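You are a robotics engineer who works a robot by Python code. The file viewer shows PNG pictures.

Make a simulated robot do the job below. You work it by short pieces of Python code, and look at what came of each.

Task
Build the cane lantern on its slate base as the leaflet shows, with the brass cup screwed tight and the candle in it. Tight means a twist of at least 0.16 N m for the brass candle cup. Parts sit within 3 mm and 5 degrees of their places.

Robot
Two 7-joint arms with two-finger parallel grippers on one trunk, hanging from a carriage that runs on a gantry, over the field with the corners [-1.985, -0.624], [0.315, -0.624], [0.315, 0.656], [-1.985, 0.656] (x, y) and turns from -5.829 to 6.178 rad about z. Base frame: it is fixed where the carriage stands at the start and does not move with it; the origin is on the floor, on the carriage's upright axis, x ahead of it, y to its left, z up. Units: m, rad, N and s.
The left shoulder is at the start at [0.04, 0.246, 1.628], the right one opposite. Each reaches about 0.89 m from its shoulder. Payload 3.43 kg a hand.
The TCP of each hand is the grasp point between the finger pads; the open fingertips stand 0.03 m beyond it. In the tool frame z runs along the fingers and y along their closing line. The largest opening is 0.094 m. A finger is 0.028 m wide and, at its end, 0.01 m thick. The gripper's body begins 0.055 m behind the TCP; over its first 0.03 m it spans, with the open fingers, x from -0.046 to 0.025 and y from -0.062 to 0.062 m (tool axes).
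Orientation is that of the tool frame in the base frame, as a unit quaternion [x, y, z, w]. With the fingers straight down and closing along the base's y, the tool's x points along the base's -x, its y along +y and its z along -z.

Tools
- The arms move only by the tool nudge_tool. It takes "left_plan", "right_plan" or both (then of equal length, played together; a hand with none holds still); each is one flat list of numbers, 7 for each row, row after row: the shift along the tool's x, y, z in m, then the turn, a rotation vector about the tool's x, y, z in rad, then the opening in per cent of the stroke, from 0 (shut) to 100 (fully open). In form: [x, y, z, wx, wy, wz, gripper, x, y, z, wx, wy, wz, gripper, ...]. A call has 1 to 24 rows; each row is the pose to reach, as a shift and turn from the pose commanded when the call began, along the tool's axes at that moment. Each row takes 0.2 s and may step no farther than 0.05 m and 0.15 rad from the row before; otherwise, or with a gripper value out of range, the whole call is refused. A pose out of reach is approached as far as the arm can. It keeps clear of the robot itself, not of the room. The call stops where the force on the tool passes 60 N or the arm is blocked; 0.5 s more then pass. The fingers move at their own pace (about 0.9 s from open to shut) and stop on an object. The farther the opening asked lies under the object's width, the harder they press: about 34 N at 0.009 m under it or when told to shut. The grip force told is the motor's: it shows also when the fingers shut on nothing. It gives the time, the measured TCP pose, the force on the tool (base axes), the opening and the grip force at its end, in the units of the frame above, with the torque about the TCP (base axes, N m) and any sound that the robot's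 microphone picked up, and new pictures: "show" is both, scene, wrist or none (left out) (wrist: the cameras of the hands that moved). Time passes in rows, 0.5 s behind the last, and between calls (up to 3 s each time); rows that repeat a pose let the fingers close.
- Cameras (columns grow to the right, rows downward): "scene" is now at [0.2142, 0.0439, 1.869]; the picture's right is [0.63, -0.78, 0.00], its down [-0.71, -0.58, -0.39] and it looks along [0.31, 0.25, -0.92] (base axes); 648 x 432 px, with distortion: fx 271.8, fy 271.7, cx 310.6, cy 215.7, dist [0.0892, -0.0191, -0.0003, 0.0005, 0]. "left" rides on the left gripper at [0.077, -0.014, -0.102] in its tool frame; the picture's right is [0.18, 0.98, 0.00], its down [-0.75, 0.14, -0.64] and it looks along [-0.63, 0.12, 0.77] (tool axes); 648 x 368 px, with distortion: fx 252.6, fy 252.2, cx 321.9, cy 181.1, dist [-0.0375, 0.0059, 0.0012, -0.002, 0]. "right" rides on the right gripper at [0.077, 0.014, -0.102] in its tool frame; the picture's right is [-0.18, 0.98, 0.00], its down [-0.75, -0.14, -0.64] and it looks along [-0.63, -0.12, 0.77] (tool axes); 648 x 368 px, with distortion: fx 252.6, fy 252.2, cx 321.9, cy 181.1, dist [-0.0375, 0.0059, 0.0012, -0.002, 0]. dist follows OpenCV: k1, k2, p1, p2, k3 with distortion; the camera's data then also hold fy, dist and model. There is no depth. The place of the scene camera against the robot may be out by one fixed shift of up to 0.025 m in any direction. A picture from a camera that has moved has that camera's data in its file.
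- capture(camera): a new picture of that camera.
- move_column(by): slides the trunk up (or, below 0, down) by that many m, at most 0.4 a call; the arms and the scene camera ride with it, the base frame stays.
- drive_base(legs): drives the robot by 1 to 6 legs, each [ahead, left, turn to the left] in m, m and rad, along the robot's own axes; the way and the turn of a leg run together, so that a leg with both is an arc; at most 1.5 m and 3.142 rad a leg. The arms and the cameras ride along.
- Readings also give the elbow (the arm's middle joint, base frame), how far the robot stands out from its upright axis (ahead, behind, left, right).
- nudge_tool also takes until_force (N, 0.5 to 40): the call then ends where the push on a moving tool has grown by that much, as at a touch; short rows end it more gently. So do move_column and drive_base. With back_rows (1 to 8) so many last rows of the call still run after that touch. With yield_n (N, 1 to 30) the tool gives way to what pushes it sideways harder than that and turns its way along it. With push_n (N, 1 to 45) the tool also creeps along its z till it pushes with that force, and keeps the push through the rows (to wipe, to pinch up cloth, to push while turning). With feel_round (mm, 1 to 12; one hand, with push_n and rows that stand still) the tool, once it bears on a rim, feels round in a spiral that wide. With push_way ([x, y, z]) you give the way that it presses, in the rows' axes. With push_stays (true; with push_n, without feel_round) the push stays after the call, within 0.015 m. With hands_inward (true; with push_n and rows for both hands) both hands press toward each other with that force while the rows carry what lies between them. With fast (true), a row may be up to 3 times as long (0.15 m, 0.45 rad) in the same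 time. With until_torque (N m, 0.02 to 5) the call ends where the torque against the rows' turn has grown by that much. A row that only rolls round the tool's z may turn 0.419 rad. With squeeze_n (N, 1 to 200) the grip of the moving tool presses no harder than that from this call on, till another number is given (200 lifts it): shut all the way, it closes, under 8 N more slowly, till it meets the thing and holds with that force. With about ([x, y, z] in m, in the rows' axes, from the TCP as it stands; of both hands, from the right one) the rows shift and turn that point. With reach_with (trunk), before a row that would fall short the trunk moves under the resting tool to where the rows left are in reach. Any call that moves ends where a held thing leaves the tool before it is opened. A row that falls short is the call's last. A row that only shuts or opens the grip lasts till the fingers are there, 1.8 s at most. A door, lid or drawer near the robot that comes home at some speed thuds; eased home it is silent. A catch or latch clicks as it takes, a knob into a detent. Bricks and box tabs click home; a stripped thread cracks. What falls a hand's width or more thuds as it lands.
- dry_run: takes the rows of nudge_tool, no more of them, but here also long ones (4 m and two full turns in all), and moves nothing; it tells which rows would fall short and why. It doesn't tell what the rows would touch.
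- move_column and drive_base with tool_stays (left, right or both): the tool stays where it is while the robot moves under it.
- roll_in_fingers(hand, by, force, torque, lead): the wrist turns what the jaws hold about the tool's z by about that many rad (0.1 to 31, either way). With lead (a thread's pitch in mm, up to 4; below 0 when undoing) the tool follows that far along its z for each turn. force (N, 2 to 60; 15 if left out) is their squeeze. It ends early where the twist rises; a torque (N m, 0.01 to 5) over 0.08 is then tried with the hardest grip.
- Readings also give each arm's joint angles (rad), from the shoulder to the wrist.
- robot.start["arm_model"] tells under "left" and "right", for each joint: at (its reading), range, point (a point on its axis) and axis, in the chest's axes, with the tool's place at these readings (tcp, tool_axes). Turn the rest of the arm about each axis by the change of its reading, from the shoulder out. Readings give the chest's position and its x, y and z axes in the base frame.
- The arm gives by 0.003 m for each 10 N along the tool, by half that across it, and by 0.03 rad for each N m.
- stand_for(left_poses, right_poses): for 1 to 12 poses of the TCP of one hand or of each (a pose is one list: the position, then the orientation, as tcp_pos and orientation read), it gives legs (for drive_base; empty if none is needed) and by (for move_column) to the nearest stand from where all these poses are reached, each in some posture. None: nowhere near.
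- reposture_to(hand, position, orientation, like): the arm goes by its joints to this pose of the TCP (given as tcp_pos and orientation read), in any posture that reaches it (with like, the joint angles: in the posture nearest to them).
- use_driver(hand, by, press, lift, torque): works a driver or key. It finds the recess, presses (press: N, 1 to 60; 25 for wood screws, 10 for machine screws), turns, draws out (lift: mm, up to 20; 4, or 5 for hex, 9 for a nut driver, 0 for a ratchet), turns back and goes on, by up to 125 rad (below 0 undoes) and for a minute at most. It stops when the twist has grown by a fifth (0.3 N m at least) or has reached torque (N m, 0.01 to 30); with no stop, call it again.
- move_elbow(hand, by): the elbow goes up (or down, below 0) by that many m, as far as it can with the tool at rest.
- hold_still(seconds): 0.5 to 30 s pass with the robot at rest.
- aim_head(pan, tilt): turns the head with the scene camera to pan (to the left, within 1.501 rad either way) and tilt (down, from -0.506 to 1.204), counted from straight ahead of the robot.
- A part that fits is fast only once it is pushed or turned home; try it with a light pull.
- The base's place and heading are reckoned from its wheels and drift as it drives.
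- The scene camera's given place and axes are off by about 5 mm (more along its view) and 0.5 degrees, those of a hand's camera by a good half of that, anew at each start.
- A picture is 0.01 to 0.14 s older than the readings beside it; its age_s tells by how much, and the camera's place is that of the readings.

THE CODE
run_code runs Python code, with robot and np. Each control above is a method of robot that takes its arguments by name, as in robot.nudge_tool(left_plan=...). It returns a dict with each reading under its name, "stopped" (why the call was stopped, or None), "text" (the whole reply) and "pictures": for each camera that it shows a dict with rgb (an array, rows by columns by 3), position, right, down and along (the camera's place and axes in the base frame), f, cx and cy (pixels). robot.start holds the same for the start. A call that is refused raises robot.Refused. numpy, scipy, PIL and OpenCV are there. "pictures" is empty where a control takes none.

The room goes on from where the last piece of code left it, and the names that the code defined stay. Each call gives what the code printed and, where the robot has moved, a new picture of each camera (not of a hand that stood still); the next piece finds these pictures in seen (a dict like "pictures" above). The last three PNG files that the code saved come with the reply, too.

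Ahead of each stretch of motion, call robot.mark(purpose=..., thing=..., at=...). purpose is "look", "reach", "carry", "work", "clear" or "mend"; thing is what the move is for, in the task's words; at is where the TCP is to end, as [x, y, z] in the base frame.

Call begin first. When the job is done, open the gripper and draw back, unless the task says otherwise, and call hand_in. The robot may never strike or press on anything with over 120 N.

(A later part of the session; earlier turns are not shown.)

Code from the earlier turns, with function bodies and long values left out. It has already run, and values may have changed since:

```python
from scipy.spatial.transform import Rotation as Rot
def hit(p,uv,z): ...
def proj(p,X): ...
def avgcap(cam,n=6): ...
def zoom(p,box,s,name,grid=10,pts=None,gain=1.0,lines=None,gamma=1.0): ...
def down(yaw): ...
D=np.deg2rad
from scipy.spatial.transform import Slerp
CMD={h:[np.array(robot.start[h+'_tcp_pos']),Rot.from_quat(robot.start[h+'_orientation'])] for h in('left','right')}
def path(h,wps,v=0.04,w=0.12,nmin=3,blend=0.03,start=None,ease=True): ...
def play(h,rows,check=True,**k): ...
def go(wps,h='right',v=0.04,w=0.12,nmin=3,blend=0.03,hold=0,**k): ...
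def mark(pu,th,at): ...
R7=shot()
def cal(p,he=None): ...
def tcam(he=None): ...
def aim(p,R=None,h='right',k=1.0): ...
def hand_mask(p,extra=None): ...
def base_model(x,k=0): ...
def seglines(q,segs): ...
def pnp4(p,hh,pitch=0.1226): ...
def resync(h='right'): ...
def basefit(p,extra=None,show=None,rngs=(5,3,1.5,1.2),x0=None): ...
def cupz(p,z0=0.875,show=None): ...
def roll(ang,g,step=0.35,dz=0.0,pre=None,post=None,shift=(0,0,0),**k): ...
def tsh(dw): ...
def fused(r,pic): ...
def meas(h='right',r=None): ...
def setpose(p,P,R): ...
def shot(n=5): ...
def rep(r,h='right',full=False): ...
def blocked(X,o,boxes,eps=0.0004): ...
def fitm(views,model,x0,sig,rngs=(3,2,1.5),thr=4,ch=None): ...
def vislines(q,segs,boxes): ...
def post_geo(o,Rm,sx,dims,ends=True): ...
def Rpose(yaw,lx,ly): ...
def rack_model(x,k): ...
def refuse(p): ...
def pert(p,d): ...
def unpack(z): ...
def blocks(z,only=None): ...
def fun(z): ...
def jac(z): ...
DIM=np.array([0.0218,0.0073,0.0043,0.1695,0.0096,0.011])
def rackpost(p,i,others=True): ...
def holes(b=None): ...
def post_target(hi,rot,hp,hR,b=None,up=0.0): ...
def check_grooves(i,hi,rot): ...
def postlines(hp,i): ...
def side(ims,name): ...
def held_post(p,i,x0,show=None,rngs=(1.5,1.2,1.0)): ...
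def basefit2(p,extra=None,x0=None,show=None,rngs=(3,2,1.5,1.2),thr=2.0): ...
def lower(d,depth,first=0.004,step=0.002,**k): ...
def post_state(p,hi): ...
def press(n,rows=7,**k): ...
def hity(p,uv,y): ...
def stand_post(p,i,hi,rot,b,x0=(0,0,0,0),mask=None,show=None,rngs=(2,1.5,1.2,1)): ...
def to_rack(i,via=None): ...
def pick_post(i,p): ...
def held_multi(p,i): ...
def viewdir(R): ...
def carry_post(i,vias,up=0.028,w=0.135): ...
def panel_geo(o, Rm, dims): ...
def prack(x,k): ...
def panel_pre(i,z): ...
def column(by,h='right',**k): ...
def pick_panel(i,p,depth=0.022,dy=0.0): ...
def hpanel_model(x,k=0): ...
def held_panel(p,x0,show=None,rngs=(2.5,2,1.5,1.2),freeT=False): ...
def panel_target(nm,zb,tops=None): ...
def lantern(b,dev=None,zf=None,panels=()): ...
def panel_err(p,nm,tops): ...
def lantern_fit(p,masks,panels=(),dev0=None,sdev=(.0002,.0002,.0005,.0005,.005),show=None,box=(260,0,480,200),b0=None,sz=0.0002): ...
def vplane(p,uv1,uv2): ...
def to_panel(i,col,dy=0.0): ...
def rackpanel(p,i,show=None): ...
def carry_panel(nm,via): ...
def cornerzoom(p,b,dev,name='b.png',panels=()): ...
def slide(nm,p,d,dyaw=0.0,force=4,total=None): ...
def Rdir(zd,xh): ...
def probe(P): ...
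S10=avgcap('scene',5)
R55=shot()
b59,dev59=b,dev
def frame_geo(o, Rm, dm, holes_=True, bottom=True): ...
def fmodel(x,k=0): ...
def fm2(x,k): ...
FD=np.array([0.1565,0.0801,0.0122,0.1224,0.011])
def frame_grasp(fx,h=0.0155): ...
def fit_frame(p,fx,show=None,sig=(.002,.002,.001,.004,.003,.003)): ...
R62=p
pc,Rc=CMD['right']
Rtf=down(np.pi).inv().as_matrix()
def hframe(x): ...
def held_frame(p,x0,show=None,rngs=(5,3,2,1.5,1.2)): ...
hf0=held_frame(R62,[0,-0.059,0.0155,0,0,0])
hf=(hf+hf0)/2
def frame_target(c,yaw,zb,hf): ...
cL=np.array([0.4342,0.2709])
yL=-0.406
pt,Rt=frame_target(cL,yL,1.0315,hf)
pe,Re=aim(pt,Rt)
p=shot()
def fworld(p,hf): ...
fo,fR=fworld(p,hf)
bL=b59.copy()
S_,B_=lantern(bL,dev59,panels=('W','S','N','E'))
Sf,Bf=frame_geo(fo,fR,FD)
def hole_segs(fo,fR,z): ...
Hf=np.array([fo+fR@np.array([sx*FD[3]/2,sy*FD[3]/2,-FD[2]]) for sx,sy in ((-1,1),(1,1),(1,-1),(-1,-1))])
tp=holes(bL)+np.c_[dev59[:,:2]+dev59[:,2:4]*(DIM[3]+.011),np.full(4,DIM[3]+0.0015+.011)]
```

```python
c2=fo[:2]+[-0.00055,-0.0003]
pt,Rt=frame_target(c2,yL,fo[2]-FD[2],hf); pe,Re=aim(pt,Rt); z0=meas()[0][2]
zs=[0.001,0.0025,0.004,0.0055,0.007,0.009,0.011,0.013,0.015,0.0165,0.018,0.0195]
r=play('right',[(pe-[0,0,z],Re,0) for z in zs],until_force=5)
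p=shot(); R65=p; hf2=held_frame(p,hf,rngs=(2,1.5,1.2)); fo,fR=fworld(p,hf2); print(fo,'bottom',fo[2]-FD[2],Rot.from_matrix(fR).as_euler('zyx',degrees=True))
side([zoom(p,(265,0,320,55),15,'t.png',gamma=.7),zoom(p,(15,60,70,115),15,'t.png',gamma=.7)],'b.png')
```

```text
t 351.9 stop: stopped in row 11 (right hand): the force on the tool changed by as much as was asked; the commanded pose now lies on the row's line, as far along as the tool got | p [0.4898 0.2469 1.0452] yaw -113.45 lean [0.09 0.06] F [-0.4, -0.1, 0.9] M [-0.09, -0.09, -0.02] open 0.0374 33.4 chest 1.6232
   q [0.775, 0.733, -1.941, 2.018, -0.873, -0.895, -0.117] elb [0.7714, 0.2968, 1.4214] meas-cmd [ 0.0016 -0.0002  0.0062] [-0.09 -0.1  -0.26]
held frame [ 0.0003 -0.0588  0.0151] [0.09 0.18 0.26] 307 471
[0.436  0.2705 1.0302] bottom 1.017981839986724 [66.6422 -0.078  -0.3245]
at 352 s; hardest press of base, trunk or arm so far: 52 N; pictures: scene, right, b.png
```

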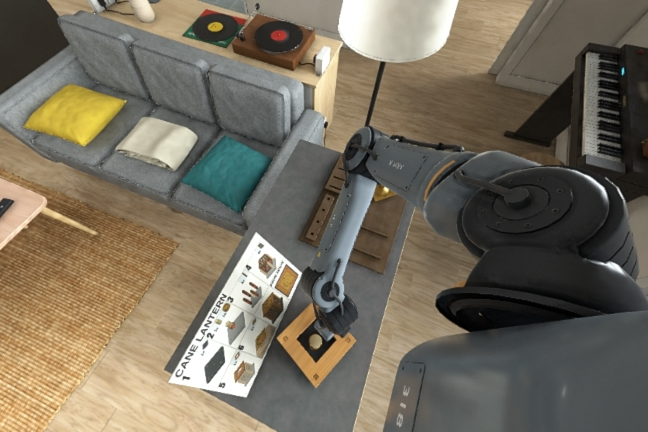

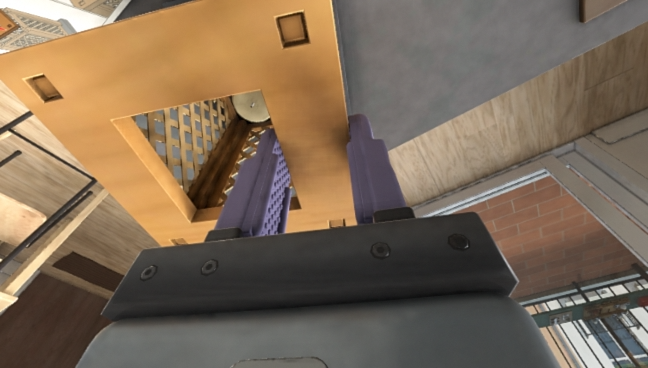

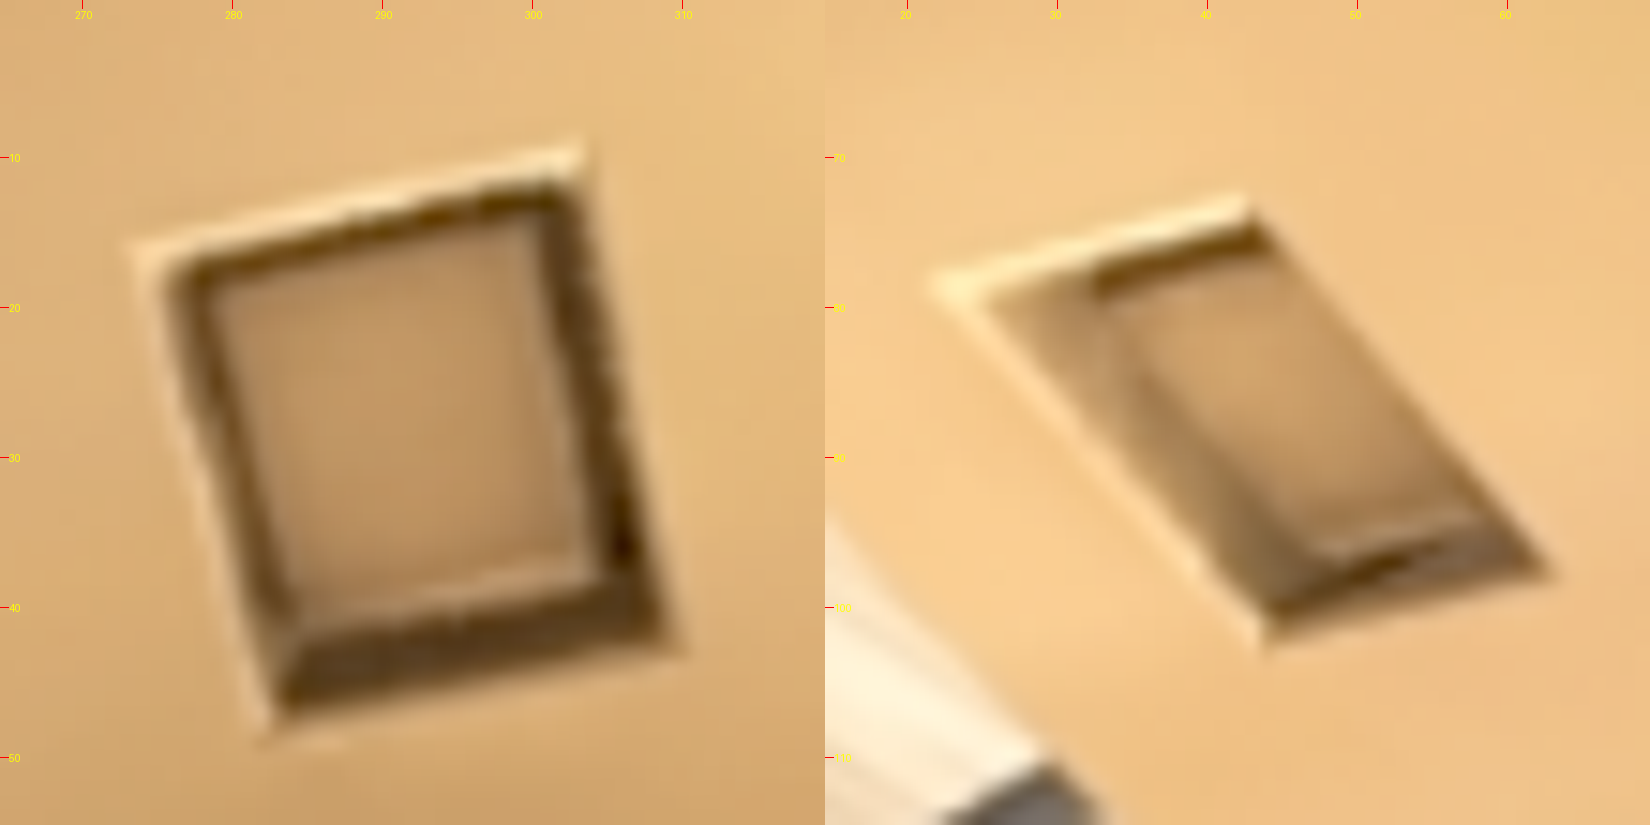

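```python
mark('work','top frame',meas()[0]-[0,0,0.001])
r=press(10)
p=shot(); R66=p; hf2=held_frame(p,hf,rngs=(2,1.5,1.2)); fo,fR=fworld(p,hf2); print(fo,'bottom',fo[2]-FD[2],Rot.from_matrix(fR).as_euler('zyx',degrees=True))
def tenon_segs(fo,fR,d,a=0.0086):
    cs=[(-1,-1),(1,-1),(1,1),(-1,1)]; S=[]
    for sx,sy in cs:
        Pn=[fo+fR@np.array([sx*FD[3]/2+u*a/2,sy*FD[3]/2+v*a/2,-d]) for u,v in cs]; S+=[(Pn[i],Pn[(i+1)%4]) for i in range(4)]
    return S
ln=vislines(cal(p),tenon_segs(fo,fR,0.0012),[])
side([zoom(p,(265,0,320,55),12,'t.png',gamma=.7,lines=ln),zoom(p,(15,60,70,115),12,'t.png',gamma=.7,lines=ln),zoom(p,(160,225,200,265),12,'t.png',gamma=.7,lines=ln)],'b.png')
```

```text
t 353.5 stop: None | p [0.4895 0.2468 1.0452] yaw -113.40 lean [0.06 0.09] F [0.03, 0.06, 7.79] M [-0.15, -0.11, 0.03] open 0.0374 33.7 chest 1.6232
   q [0.773, 0.731, -1.939, 2.018, -0.878, -0.895, -0.115] elb [0.7714, 0.2968, 1.4214] meas-cmd [-0.0003 -0.0001  0.    ] [-0.03 -0.03  0.05]
held frame [ 0.0003 -0.0588  0.015 ] [0.08 0.18 0.26] 309 485
[0.4357 0.2704 1.0302] bottom 1.0179690842717055 [66.6841 -0.1113 -0.3552]
at 354 s; hardest press of base, trunk or arm so far: 52 N; pictures: scene, b.png
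```

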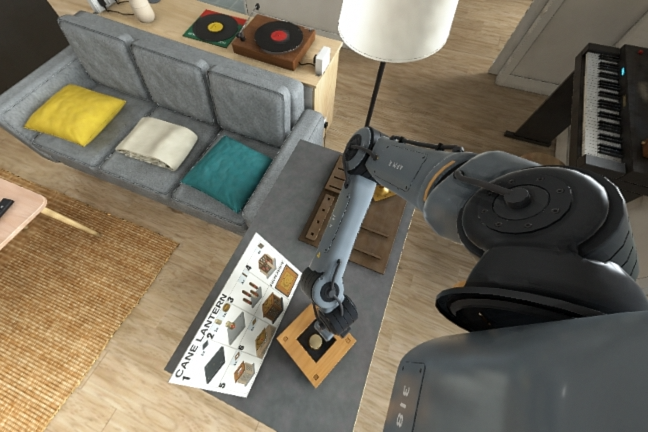

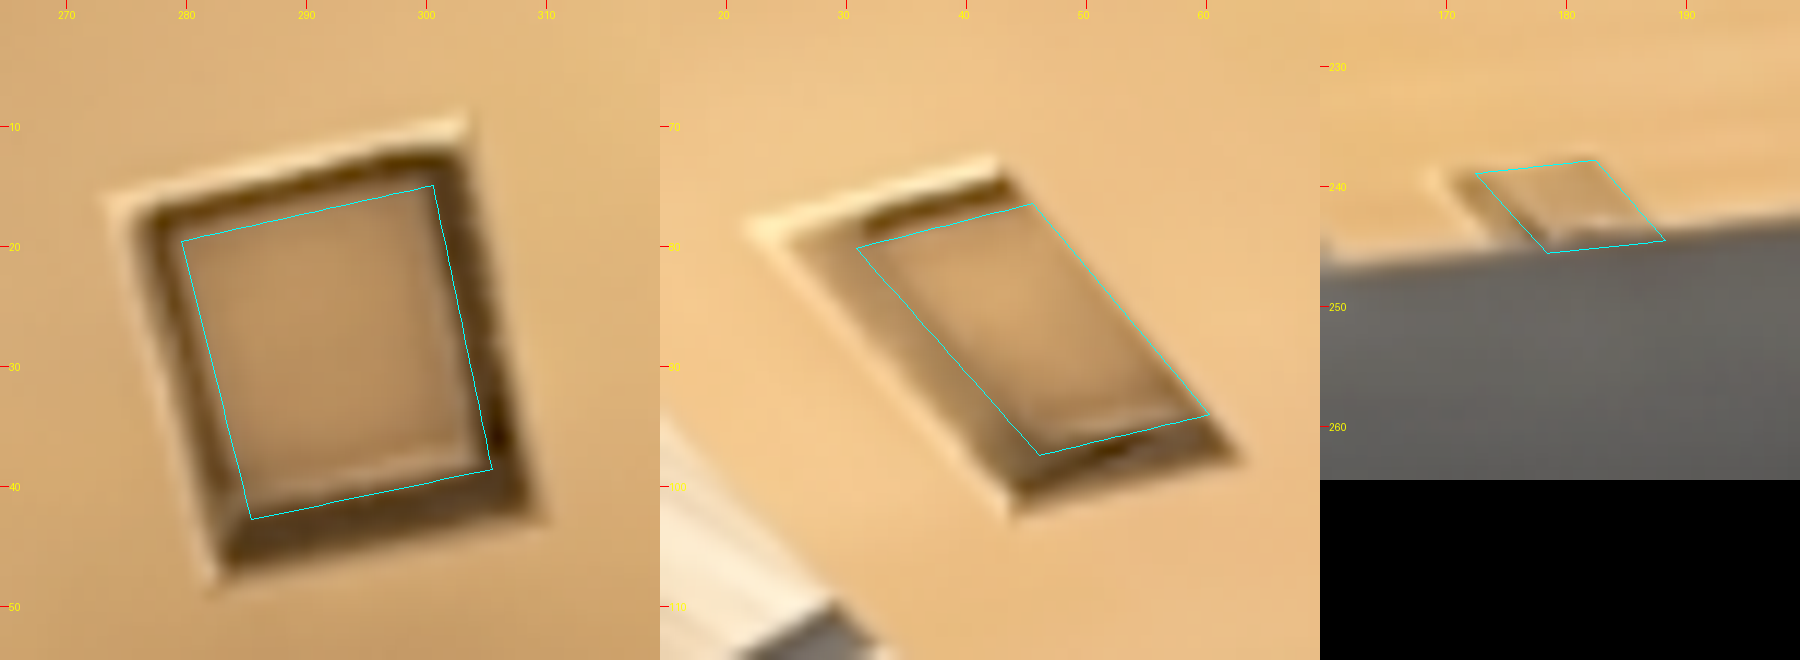

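```python
capc=np.array([1.114,0.2416,0.845]); ims=[]
for k in ['R55','R58','R4','R7','R17','R45','R46','R47']:
    p_=globals()[k]; c=proj(cal(p_),capc[None])[0]; dd=np.linalg.norm(p_['position']-capc); s=252*0.085/dd; print(k,np.round(c),np.round(p_['position'],3))
    ims.append(zoom(p_,(int(max(0,c[0]-s)),int(max(0,c[1]-s)),int(min(648,c[0]+s)),int(c[1]+s)),240/s,'t.png'))
side(ims[:4],'a.png'); side(ims[4:],'b.png'); zoom(S10,(380,105,435,155),14,'c.png')
```

```text
R55 [379.  92.] [1.055 0.391 1.216]
R58 [386. 122.] [1.044 0.39  1.247]
R4 [105. 109.] [0.856 0.224 0.984]
R7 [104. 186.] [0.87  0.217 0.908]
R17 [434. 122.] [1.008 0.115 1.079]
R45 [393. 157.] [1.045 0.476 1.158]
R46 [407. 195.] [1.047 0.475 1.077]
R47 [396. 162.] [1.046 0.475 1.147]
at 354 s; hardest press of base, trunk or arm so far: 52 N; pictures: a.png, b.png, c.png
```

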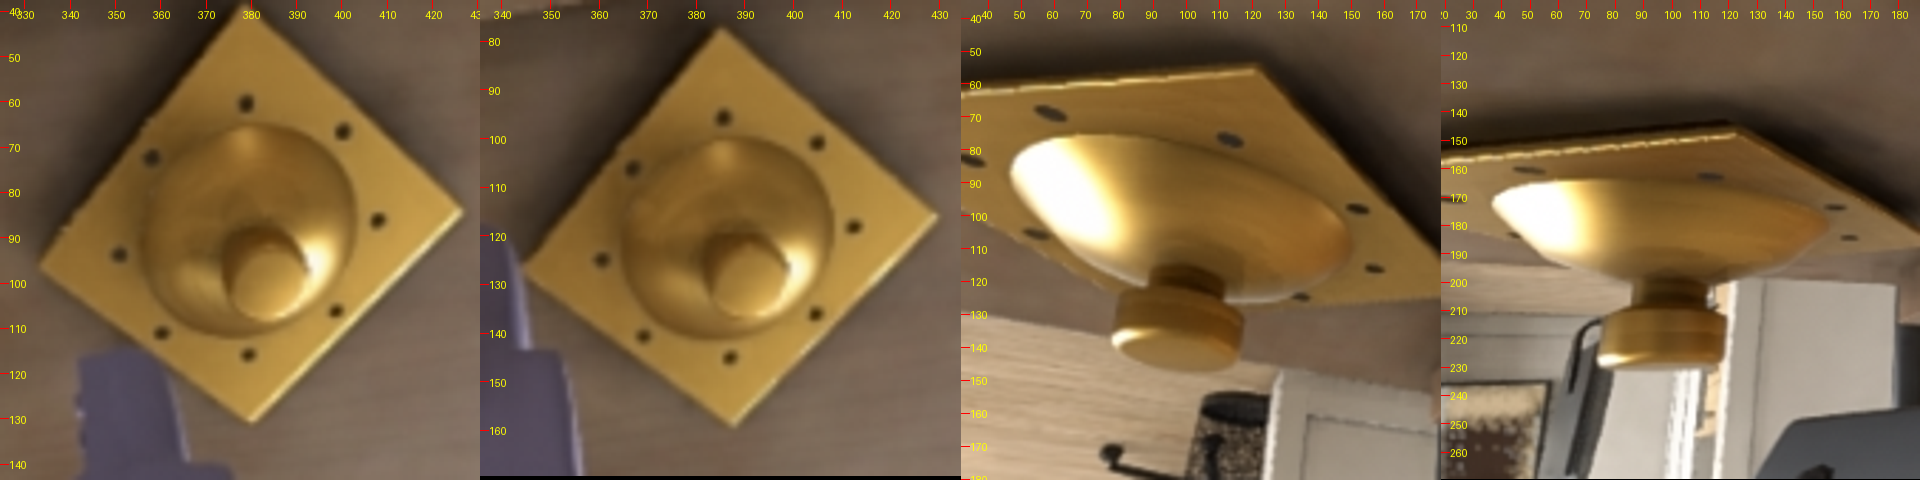

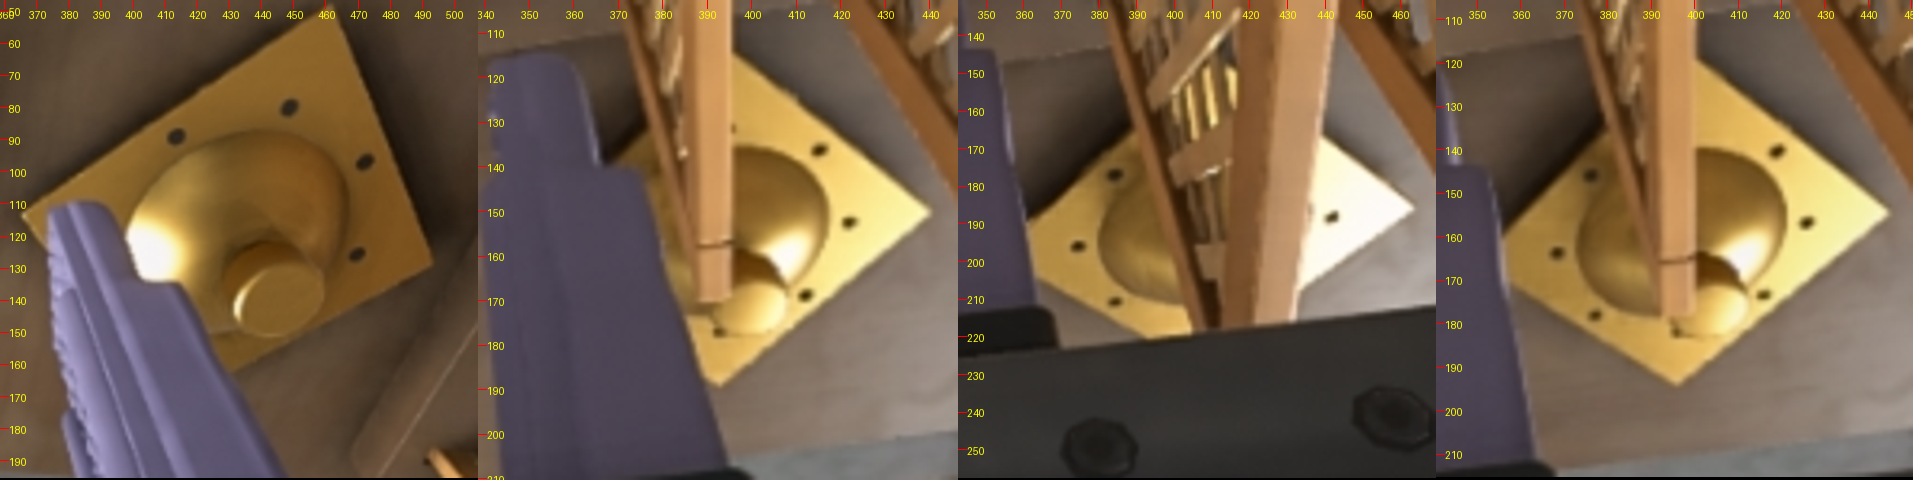

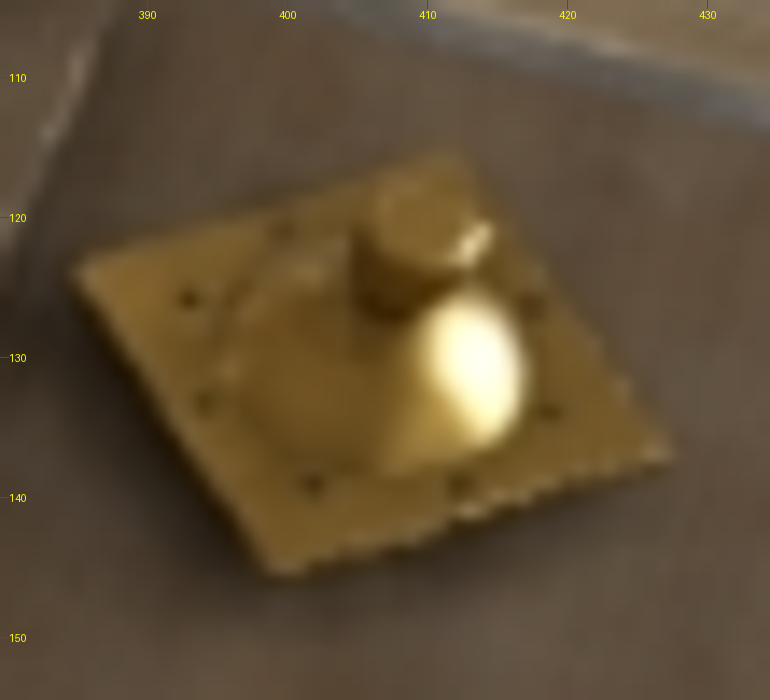

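```python
pts=np.array([hit(cal(R55),uv,0.838) for uv in ((378.5,38),(426.5,84),(380,130.5),(333,96))]); print(pts,pts.mean(0),np.linalg.norm(pts-np.roll(pts,1,0),axis=1))
v=pts[1]-pts[0]; y0=np.arctan2(v[1],v[0])%(np.pi/2); print(np.degrees(y0))
def cap_geo(o,Rm,a):
    cs=[(-1,-1),(1,-1),(1,1),(-1,1)]; Pn=[o+Rm@np.array([u*a/2,v*a/2,0]) for u,v in cs]
    return [(Pn[i],Pn[(i+1)%4]) for i in range(4)],[(Rm,o+Rm@np.array([0,0,0.02]),np.array([.014,.014,.02])),(Rm,o+Rm@np.array([0,0,0.006]),np.array([.027,.027,.005]))]
nm_=['R55','R56','R58','R4','R7','R17','R57']; vw=[(globals()[k],cal(globals()[k]),hand_mask(globals()[k])) for k in nm_]
def cm(x,k): return cap_geo(x[:3]+x[5+3*k:8+3*k],Rpose(x[3],0,0),x[4])
x,inf=fitm(vw,cm,np.r_[pts.mean(0),y0,0.104,np.zeros(21)],np.r_[.003,.003,.003,.02,.003,np.tile([.001,.001,.0007],7)],rngs=(4,3,2,1.5),thr=6)
CAP=x[:5]; print(CAP,np.degrees(CAP[3]),inf['n'],inf['med']); print(np.round(x[5:].reshape(-1,3)*1000,1))
def ring(c,r,z): a=np.linspace(0,2*np.pi,50); return np.c_[c[0]+r*np.cos(a),c[1]+r*np.sin(a),np.full(50,z)]
ims=[]
for k,box in ((3,(20,40,190,160)),(4,(0,125,200,245)),(5,(360,45,500,175))):
    q=vw[k][1]; c=CAP[:3]+x[5+3*k:8+3*k]
    ln=vislines(q,*cm(x,k))+[proj(q,ring(c,0.013,c[2]+0.040)),proj(q,ring(c,0.013,c[2]+0.028))]
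    ims.append(zoom(vw[k][0],box,6,'t.png',lines=ln,gamma=.55))
side(ims[:2],'a.png'); side(ims[2:],'b.png')
```

```text
[[1.118  0.312  0.838 ]
 [1.1859 0.2385 0.838 ]
 [1.1147 0.1716 0.838 ]
 [1.0461 0.2435 0.838 ]] [1.1162 0.2414 0.838 ] [0.0993 0.1001 0.0977 0.0993]
42.71714821548858
[1.1156 0.2401 0.8382 0.7545 0.1004] 43.23153447558345 892 0.19708481581039977
[[ 0.5  0.6 -0.1]
 [ 0.8 -0.5 -0.6]
 [ 0.5 -1.5 -0. ]
 [-1.2 -0.3 -0.2]
 [-1.9 -0.5  0.3]
 [ 0.1  1.3  1.1]
 [-0.   0.8 -0.1]]
at 354 s; hardest press of base, trunk or arm so far: 52 N; pictures: b.png
```

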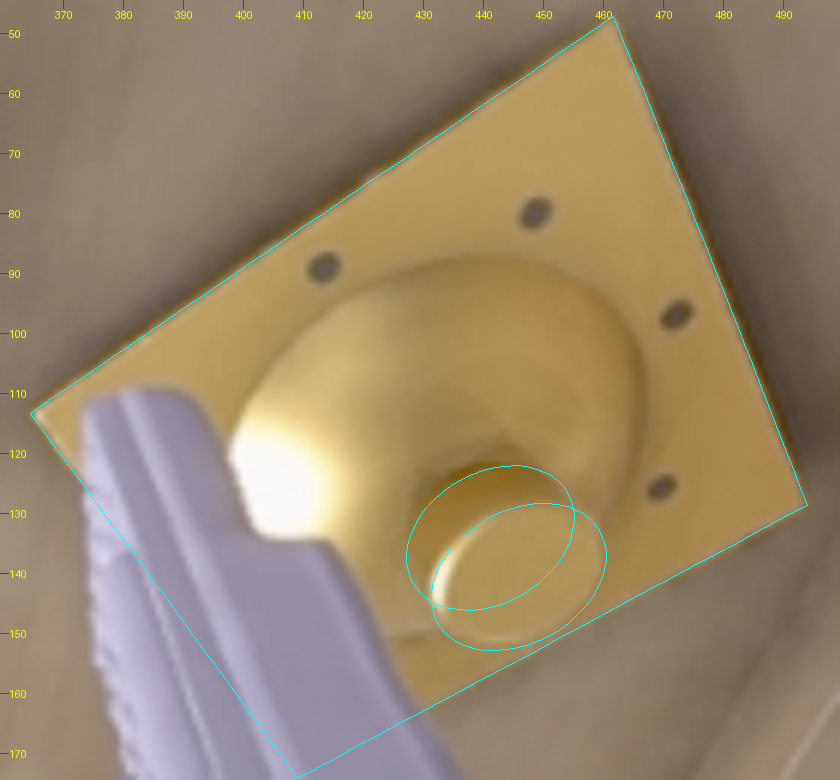

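```python
ims=[]
for k,box in ((3,(20,40,190,160)),(4,(0,125,200,245))):
    q=vw[k][1]; c=CAP[:3]+x[5+3*k:8+3*k]
    ln=vislines(q,*cm(x,k))+[proj(q,ring(c,0.0125,c[2]+0.039)),proj(q,ring(c,0.0125,c[2]+0.027)),proj(q,ring(c,0.008,c[2]+0.019))]
    ims.append(zoom(vw[k][0],box,5,'t.png',lines=ln,gamma=.55))
side(ims,'c.png')
zoom(R7,(0,125,200,245),7,'a.png',gamma=.45)
```

```text
at 354 s; hardest press of base, trunk or arm so far: 52 N; pictures: c.png, a.png
```

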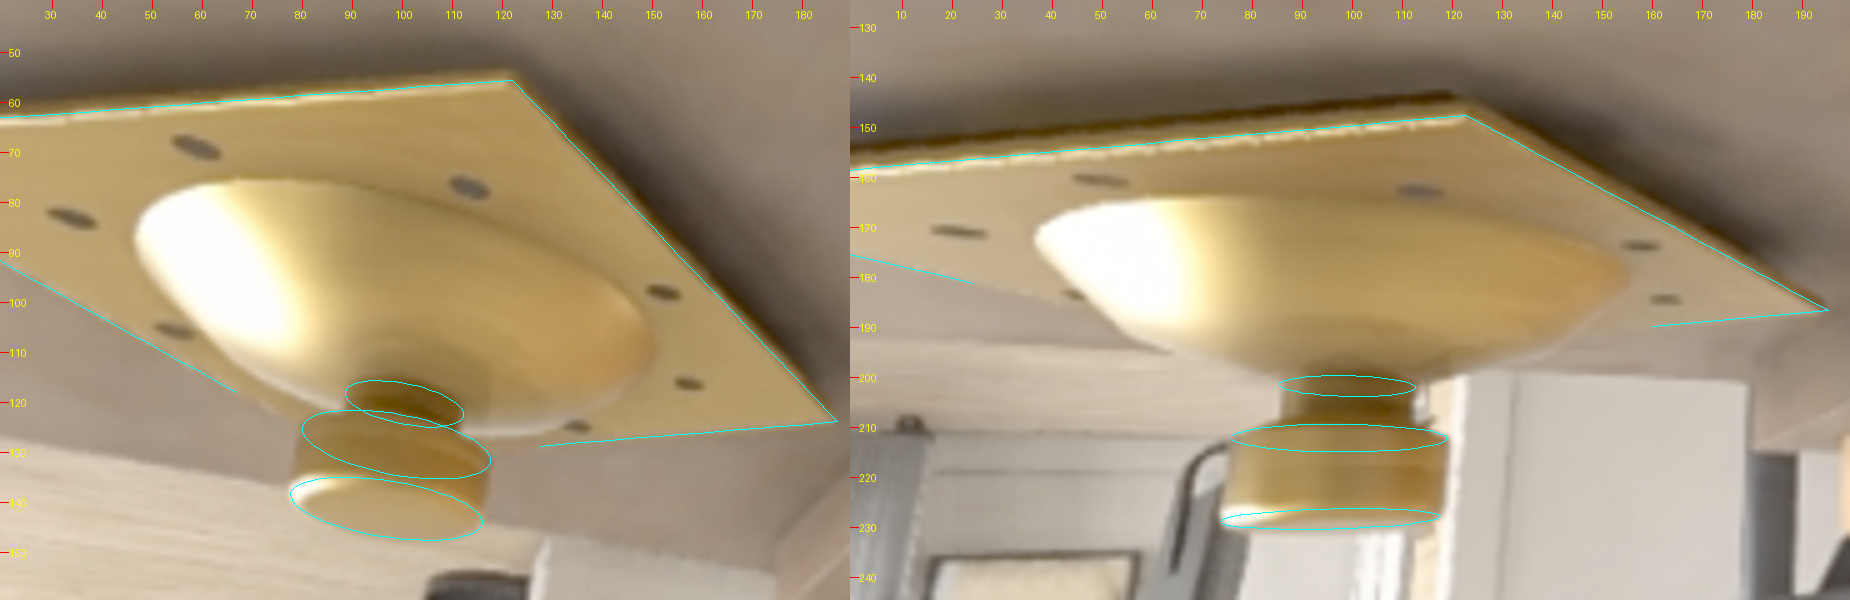

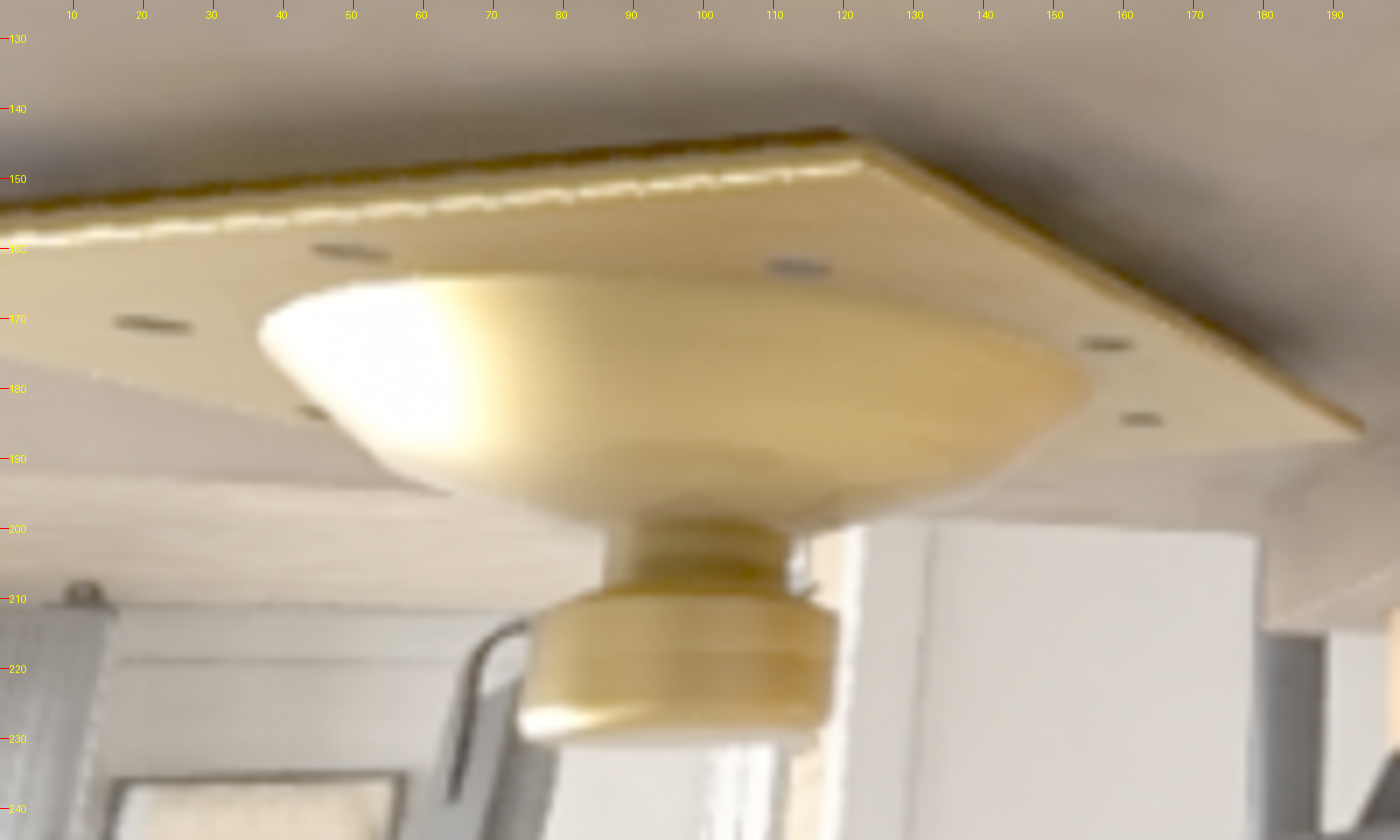

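```python
pc,Rc=CMD['right']; mark('clear','top frame',pc+[0,0,0.055])
r=play('right',[(pc+[0,0,0.0036],Rc,0),(pc+[0,0,0.0036],Rc,58)],check=False); resync()
pc,Rc=CMD['right']; COL=0.168
Rk=down(np.pi+CAP[3]); pk=np.r_[CAP[:2],CAP[2]+0.039+0.0155]
pe,Re=aim(pk+[0,0,0.042+COL],Rk)
mark('reach','brass cap',pk)
r=go([(pc+[0,0,0.06],Rc,58),(pe,Re,52)],v=0.04,blend=0.02)
S11=avgcap('scene',5)
r=column(-COL)
p=shot(); R67=p; S12=avgcap('scene',5)
def fit_cap(p,x0,show=None):
    q=cal(p); x,inf=fitm([(p,q,hand_mask(p))],lambda x,k:cap_geo(x[:3],Rpose(x[3],0,0),CAP[4]),x0[:4],[.002,.002,.001,.01],rngs=(5,3,2,1.5),thr=6)
    print('cap',x,(np.abs(inf['rr'])<.4).sum(),inf['n'])
    if show: zoom(p,(200,0,440,240),5,show,gamma=.7,lines=vislines(q,*cap_geo(x[:3],Rpose(x[3],0,0),CAP[4]))+[proj(q,ring(x,0.0125,x[2]+0.039))])
    return x
CX=fit_cap(p,CAP,'a.png'); zoom(S12,(260,280,375,400),9,'b.png')
```

```text
t 354.4 stop: None | p [0.4891 0.2479 1.0459] yaw -113.43 lean [0.01 0.15] F [0.4, 0.4, 0.5] M [-0.04, -0.01, 0.01] open 0.0544 0.2 chest 1.6233
   q [0.775, 0.731, -1.937, 2.021, -0.881, -0.895, -0.11] elb [0.7714, 0.2968, 1.4214] meas-cmd [-0.0004  0.0011 -0.0029] [-0.06 -0.05 -0.03]
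t 359.1 stop: None | p [1.1155 0.2406 1.1015] yaw -136.62 lean [-0.08 -0.38] F [-0.8, -0.8, 0.1] M [0.01, 0.01, -0.01] open 0.0494 0.0 chest 1.6253
   q [0.771, 1.417, -1.977, 0.853, -0.431, 0.555, -0.948] elb [0.8909, 0.1588, 1.5582] meas-cmd [-0.0002  0.0004 -0.0011] [ 0.38 -0.08  0.15]
t 361.7 stop: None | p [1.115  0.2413 0.9338] yaw -136.61 lean [ 0.05 -0.24] F [-0.1, -0.2, -1.1] M [0.04, 0.01, 0.01] open 0.0494 0.0 chest 1.4552
   q [0.789, 1.419, -1.993, 0.855, -0.435, 0.557, -0.948] elb [0.8937, 0.1612, 1.3923] meas-cmd [-0.0006  0.0011 -0.0009] [0.24 0.05 0.16]
cap [1.1154 0.2405 0.8383 0.7537] 118 130
at 362 s; hardest press of base, trunk or arm so far: 52 N; pictures: scene, right, left, a.png, b.png
```

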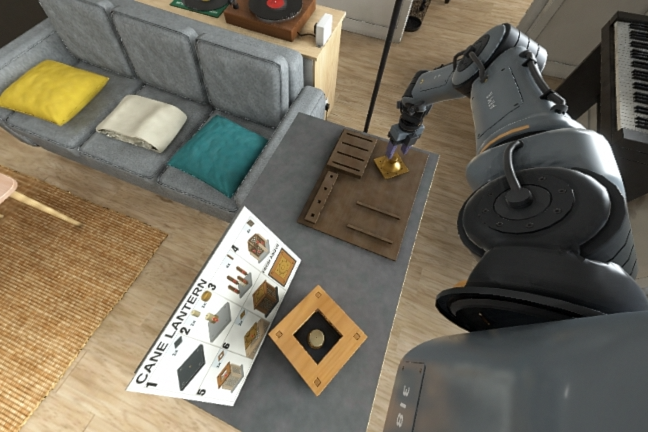

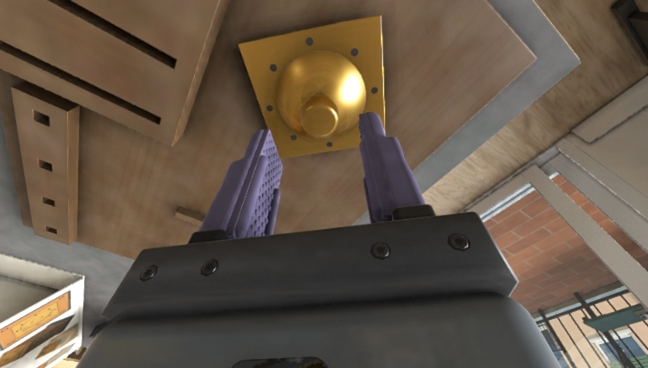

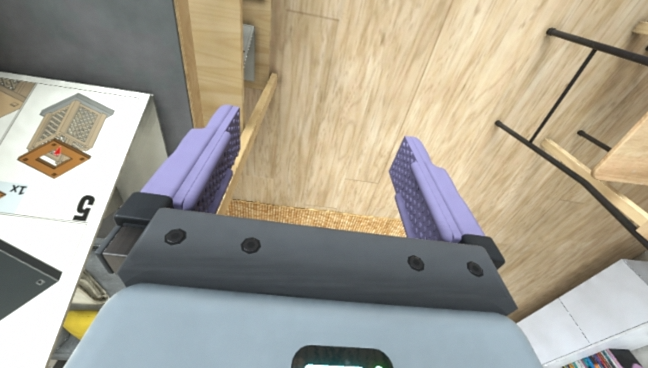

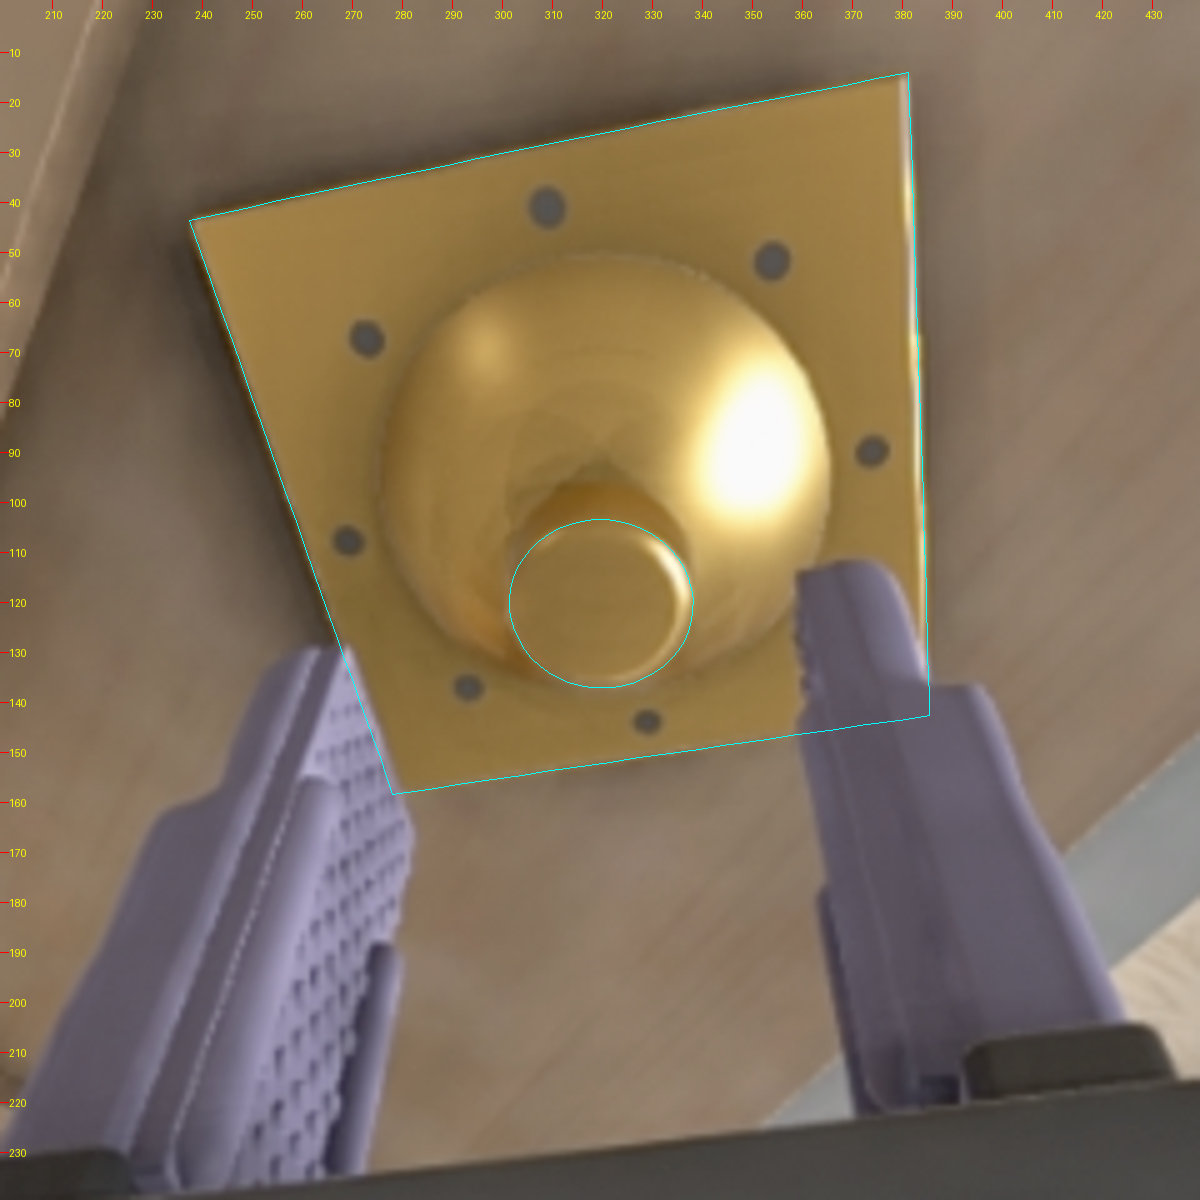

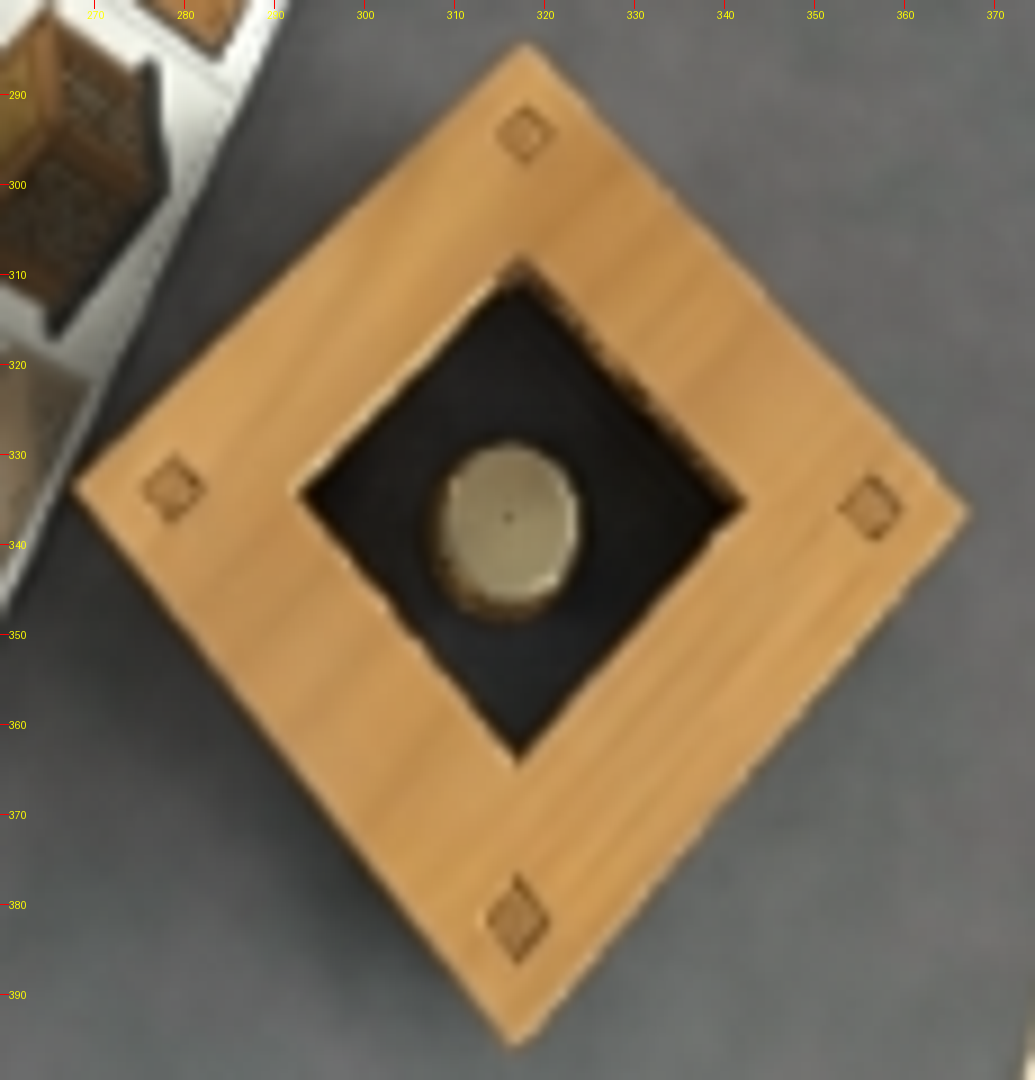

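```python
pk=np.r_[CX[:2],CX[2]+0.039+0.015]; pe,Re=aim(pk,down(np.pi+CX[3])); mark('reach','brass cap',pk)
rows=path('right',[(pe,Re,42)],v=0.015)+[(pe,Re,42),(pe,Re,0)]
r=play('right',rows,squeeze_n=40); zc_pick=meas()[0][2]
Rtc=down(np.pi).inv().as_matrix()
def hcap(x): return cap_geo(x[:3],Rtc@Rpose(*x[3:6]),CAP[4])
def held_cap(p,x0,show=None,rngs=(4,3,2,1.5,1.2)):
    x,inf=fitm([(p,tcam(),hand_mask(p))],lambda x,k:hcap(x),x0,[.001,.001,.001,.01,.01,.01],rngs=rngs,thr=5)
    print('held cap',np.round(x[:3],4),np.round(np.degrees(x[3:]),2),(np.abs(inf['rr'])<.4).sum(),inf['n'])
    if show: zoom(p,(190,0,430,240),5,show,gamma=.7,lines=vislines(tcam(),*hcap(x)))
    return x
p=shot(); hc0=held_cap(p,[0,0,0.054,0,0,0])
if 0.02<r['right_opening']<0.03:
    mark('carry','brass cap',[0.4345,0.271,1.087])
    r=column(COL); p=shot(); R68=p; hc=held_cap(p,hc0,'a.png')
```

```text
t 363.5 stop: None | p [1.1159 0.2405 0.8918] yaw -136.61 lean [0.19 0.3 ] F [0.15, 0.22, 0.22] M [0.01, -0.01, 0.03] open 0.0248 34.3 chest 1.4551
   q [0.62, 1.269, -1.977, 0.661, -0.293, 0.641, -0.831] elb [0.874, 0.1755, 1.3448] meas-cmd [-0.0001  0.0012 -0.0014] [-0.06  0.24  0.36]
held cap [0.001  0.0002 0.0536] [-0.02 -0.29  0.06] 113 119
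t 366.2 stop: None | p [1.1148 0.2407 1.0595] yaw -136.50 lean [0.19 0.33] F [-1.2, 0.5, -1.3] M [0.01, 0.05, 0.02] open 0.0248 34.2 chest 1.6219
   q [0.63, 1.274, -1.981, 0.67, -0.298, 0.639, -0.834] elb [0.8765, 0.1793, 1.5138] meas-cmd [-0.0012  0.0014 -0.0016] [-0.09  0.24  0.48]
held cap [ 0.0006 -0.0006  0.055 ] [ 0.09 -0.14  1.26] 77 116
at 366 s; hardest press of base, trunk or arm so far: 52 N; pictures: scene, right, left, a.png
```

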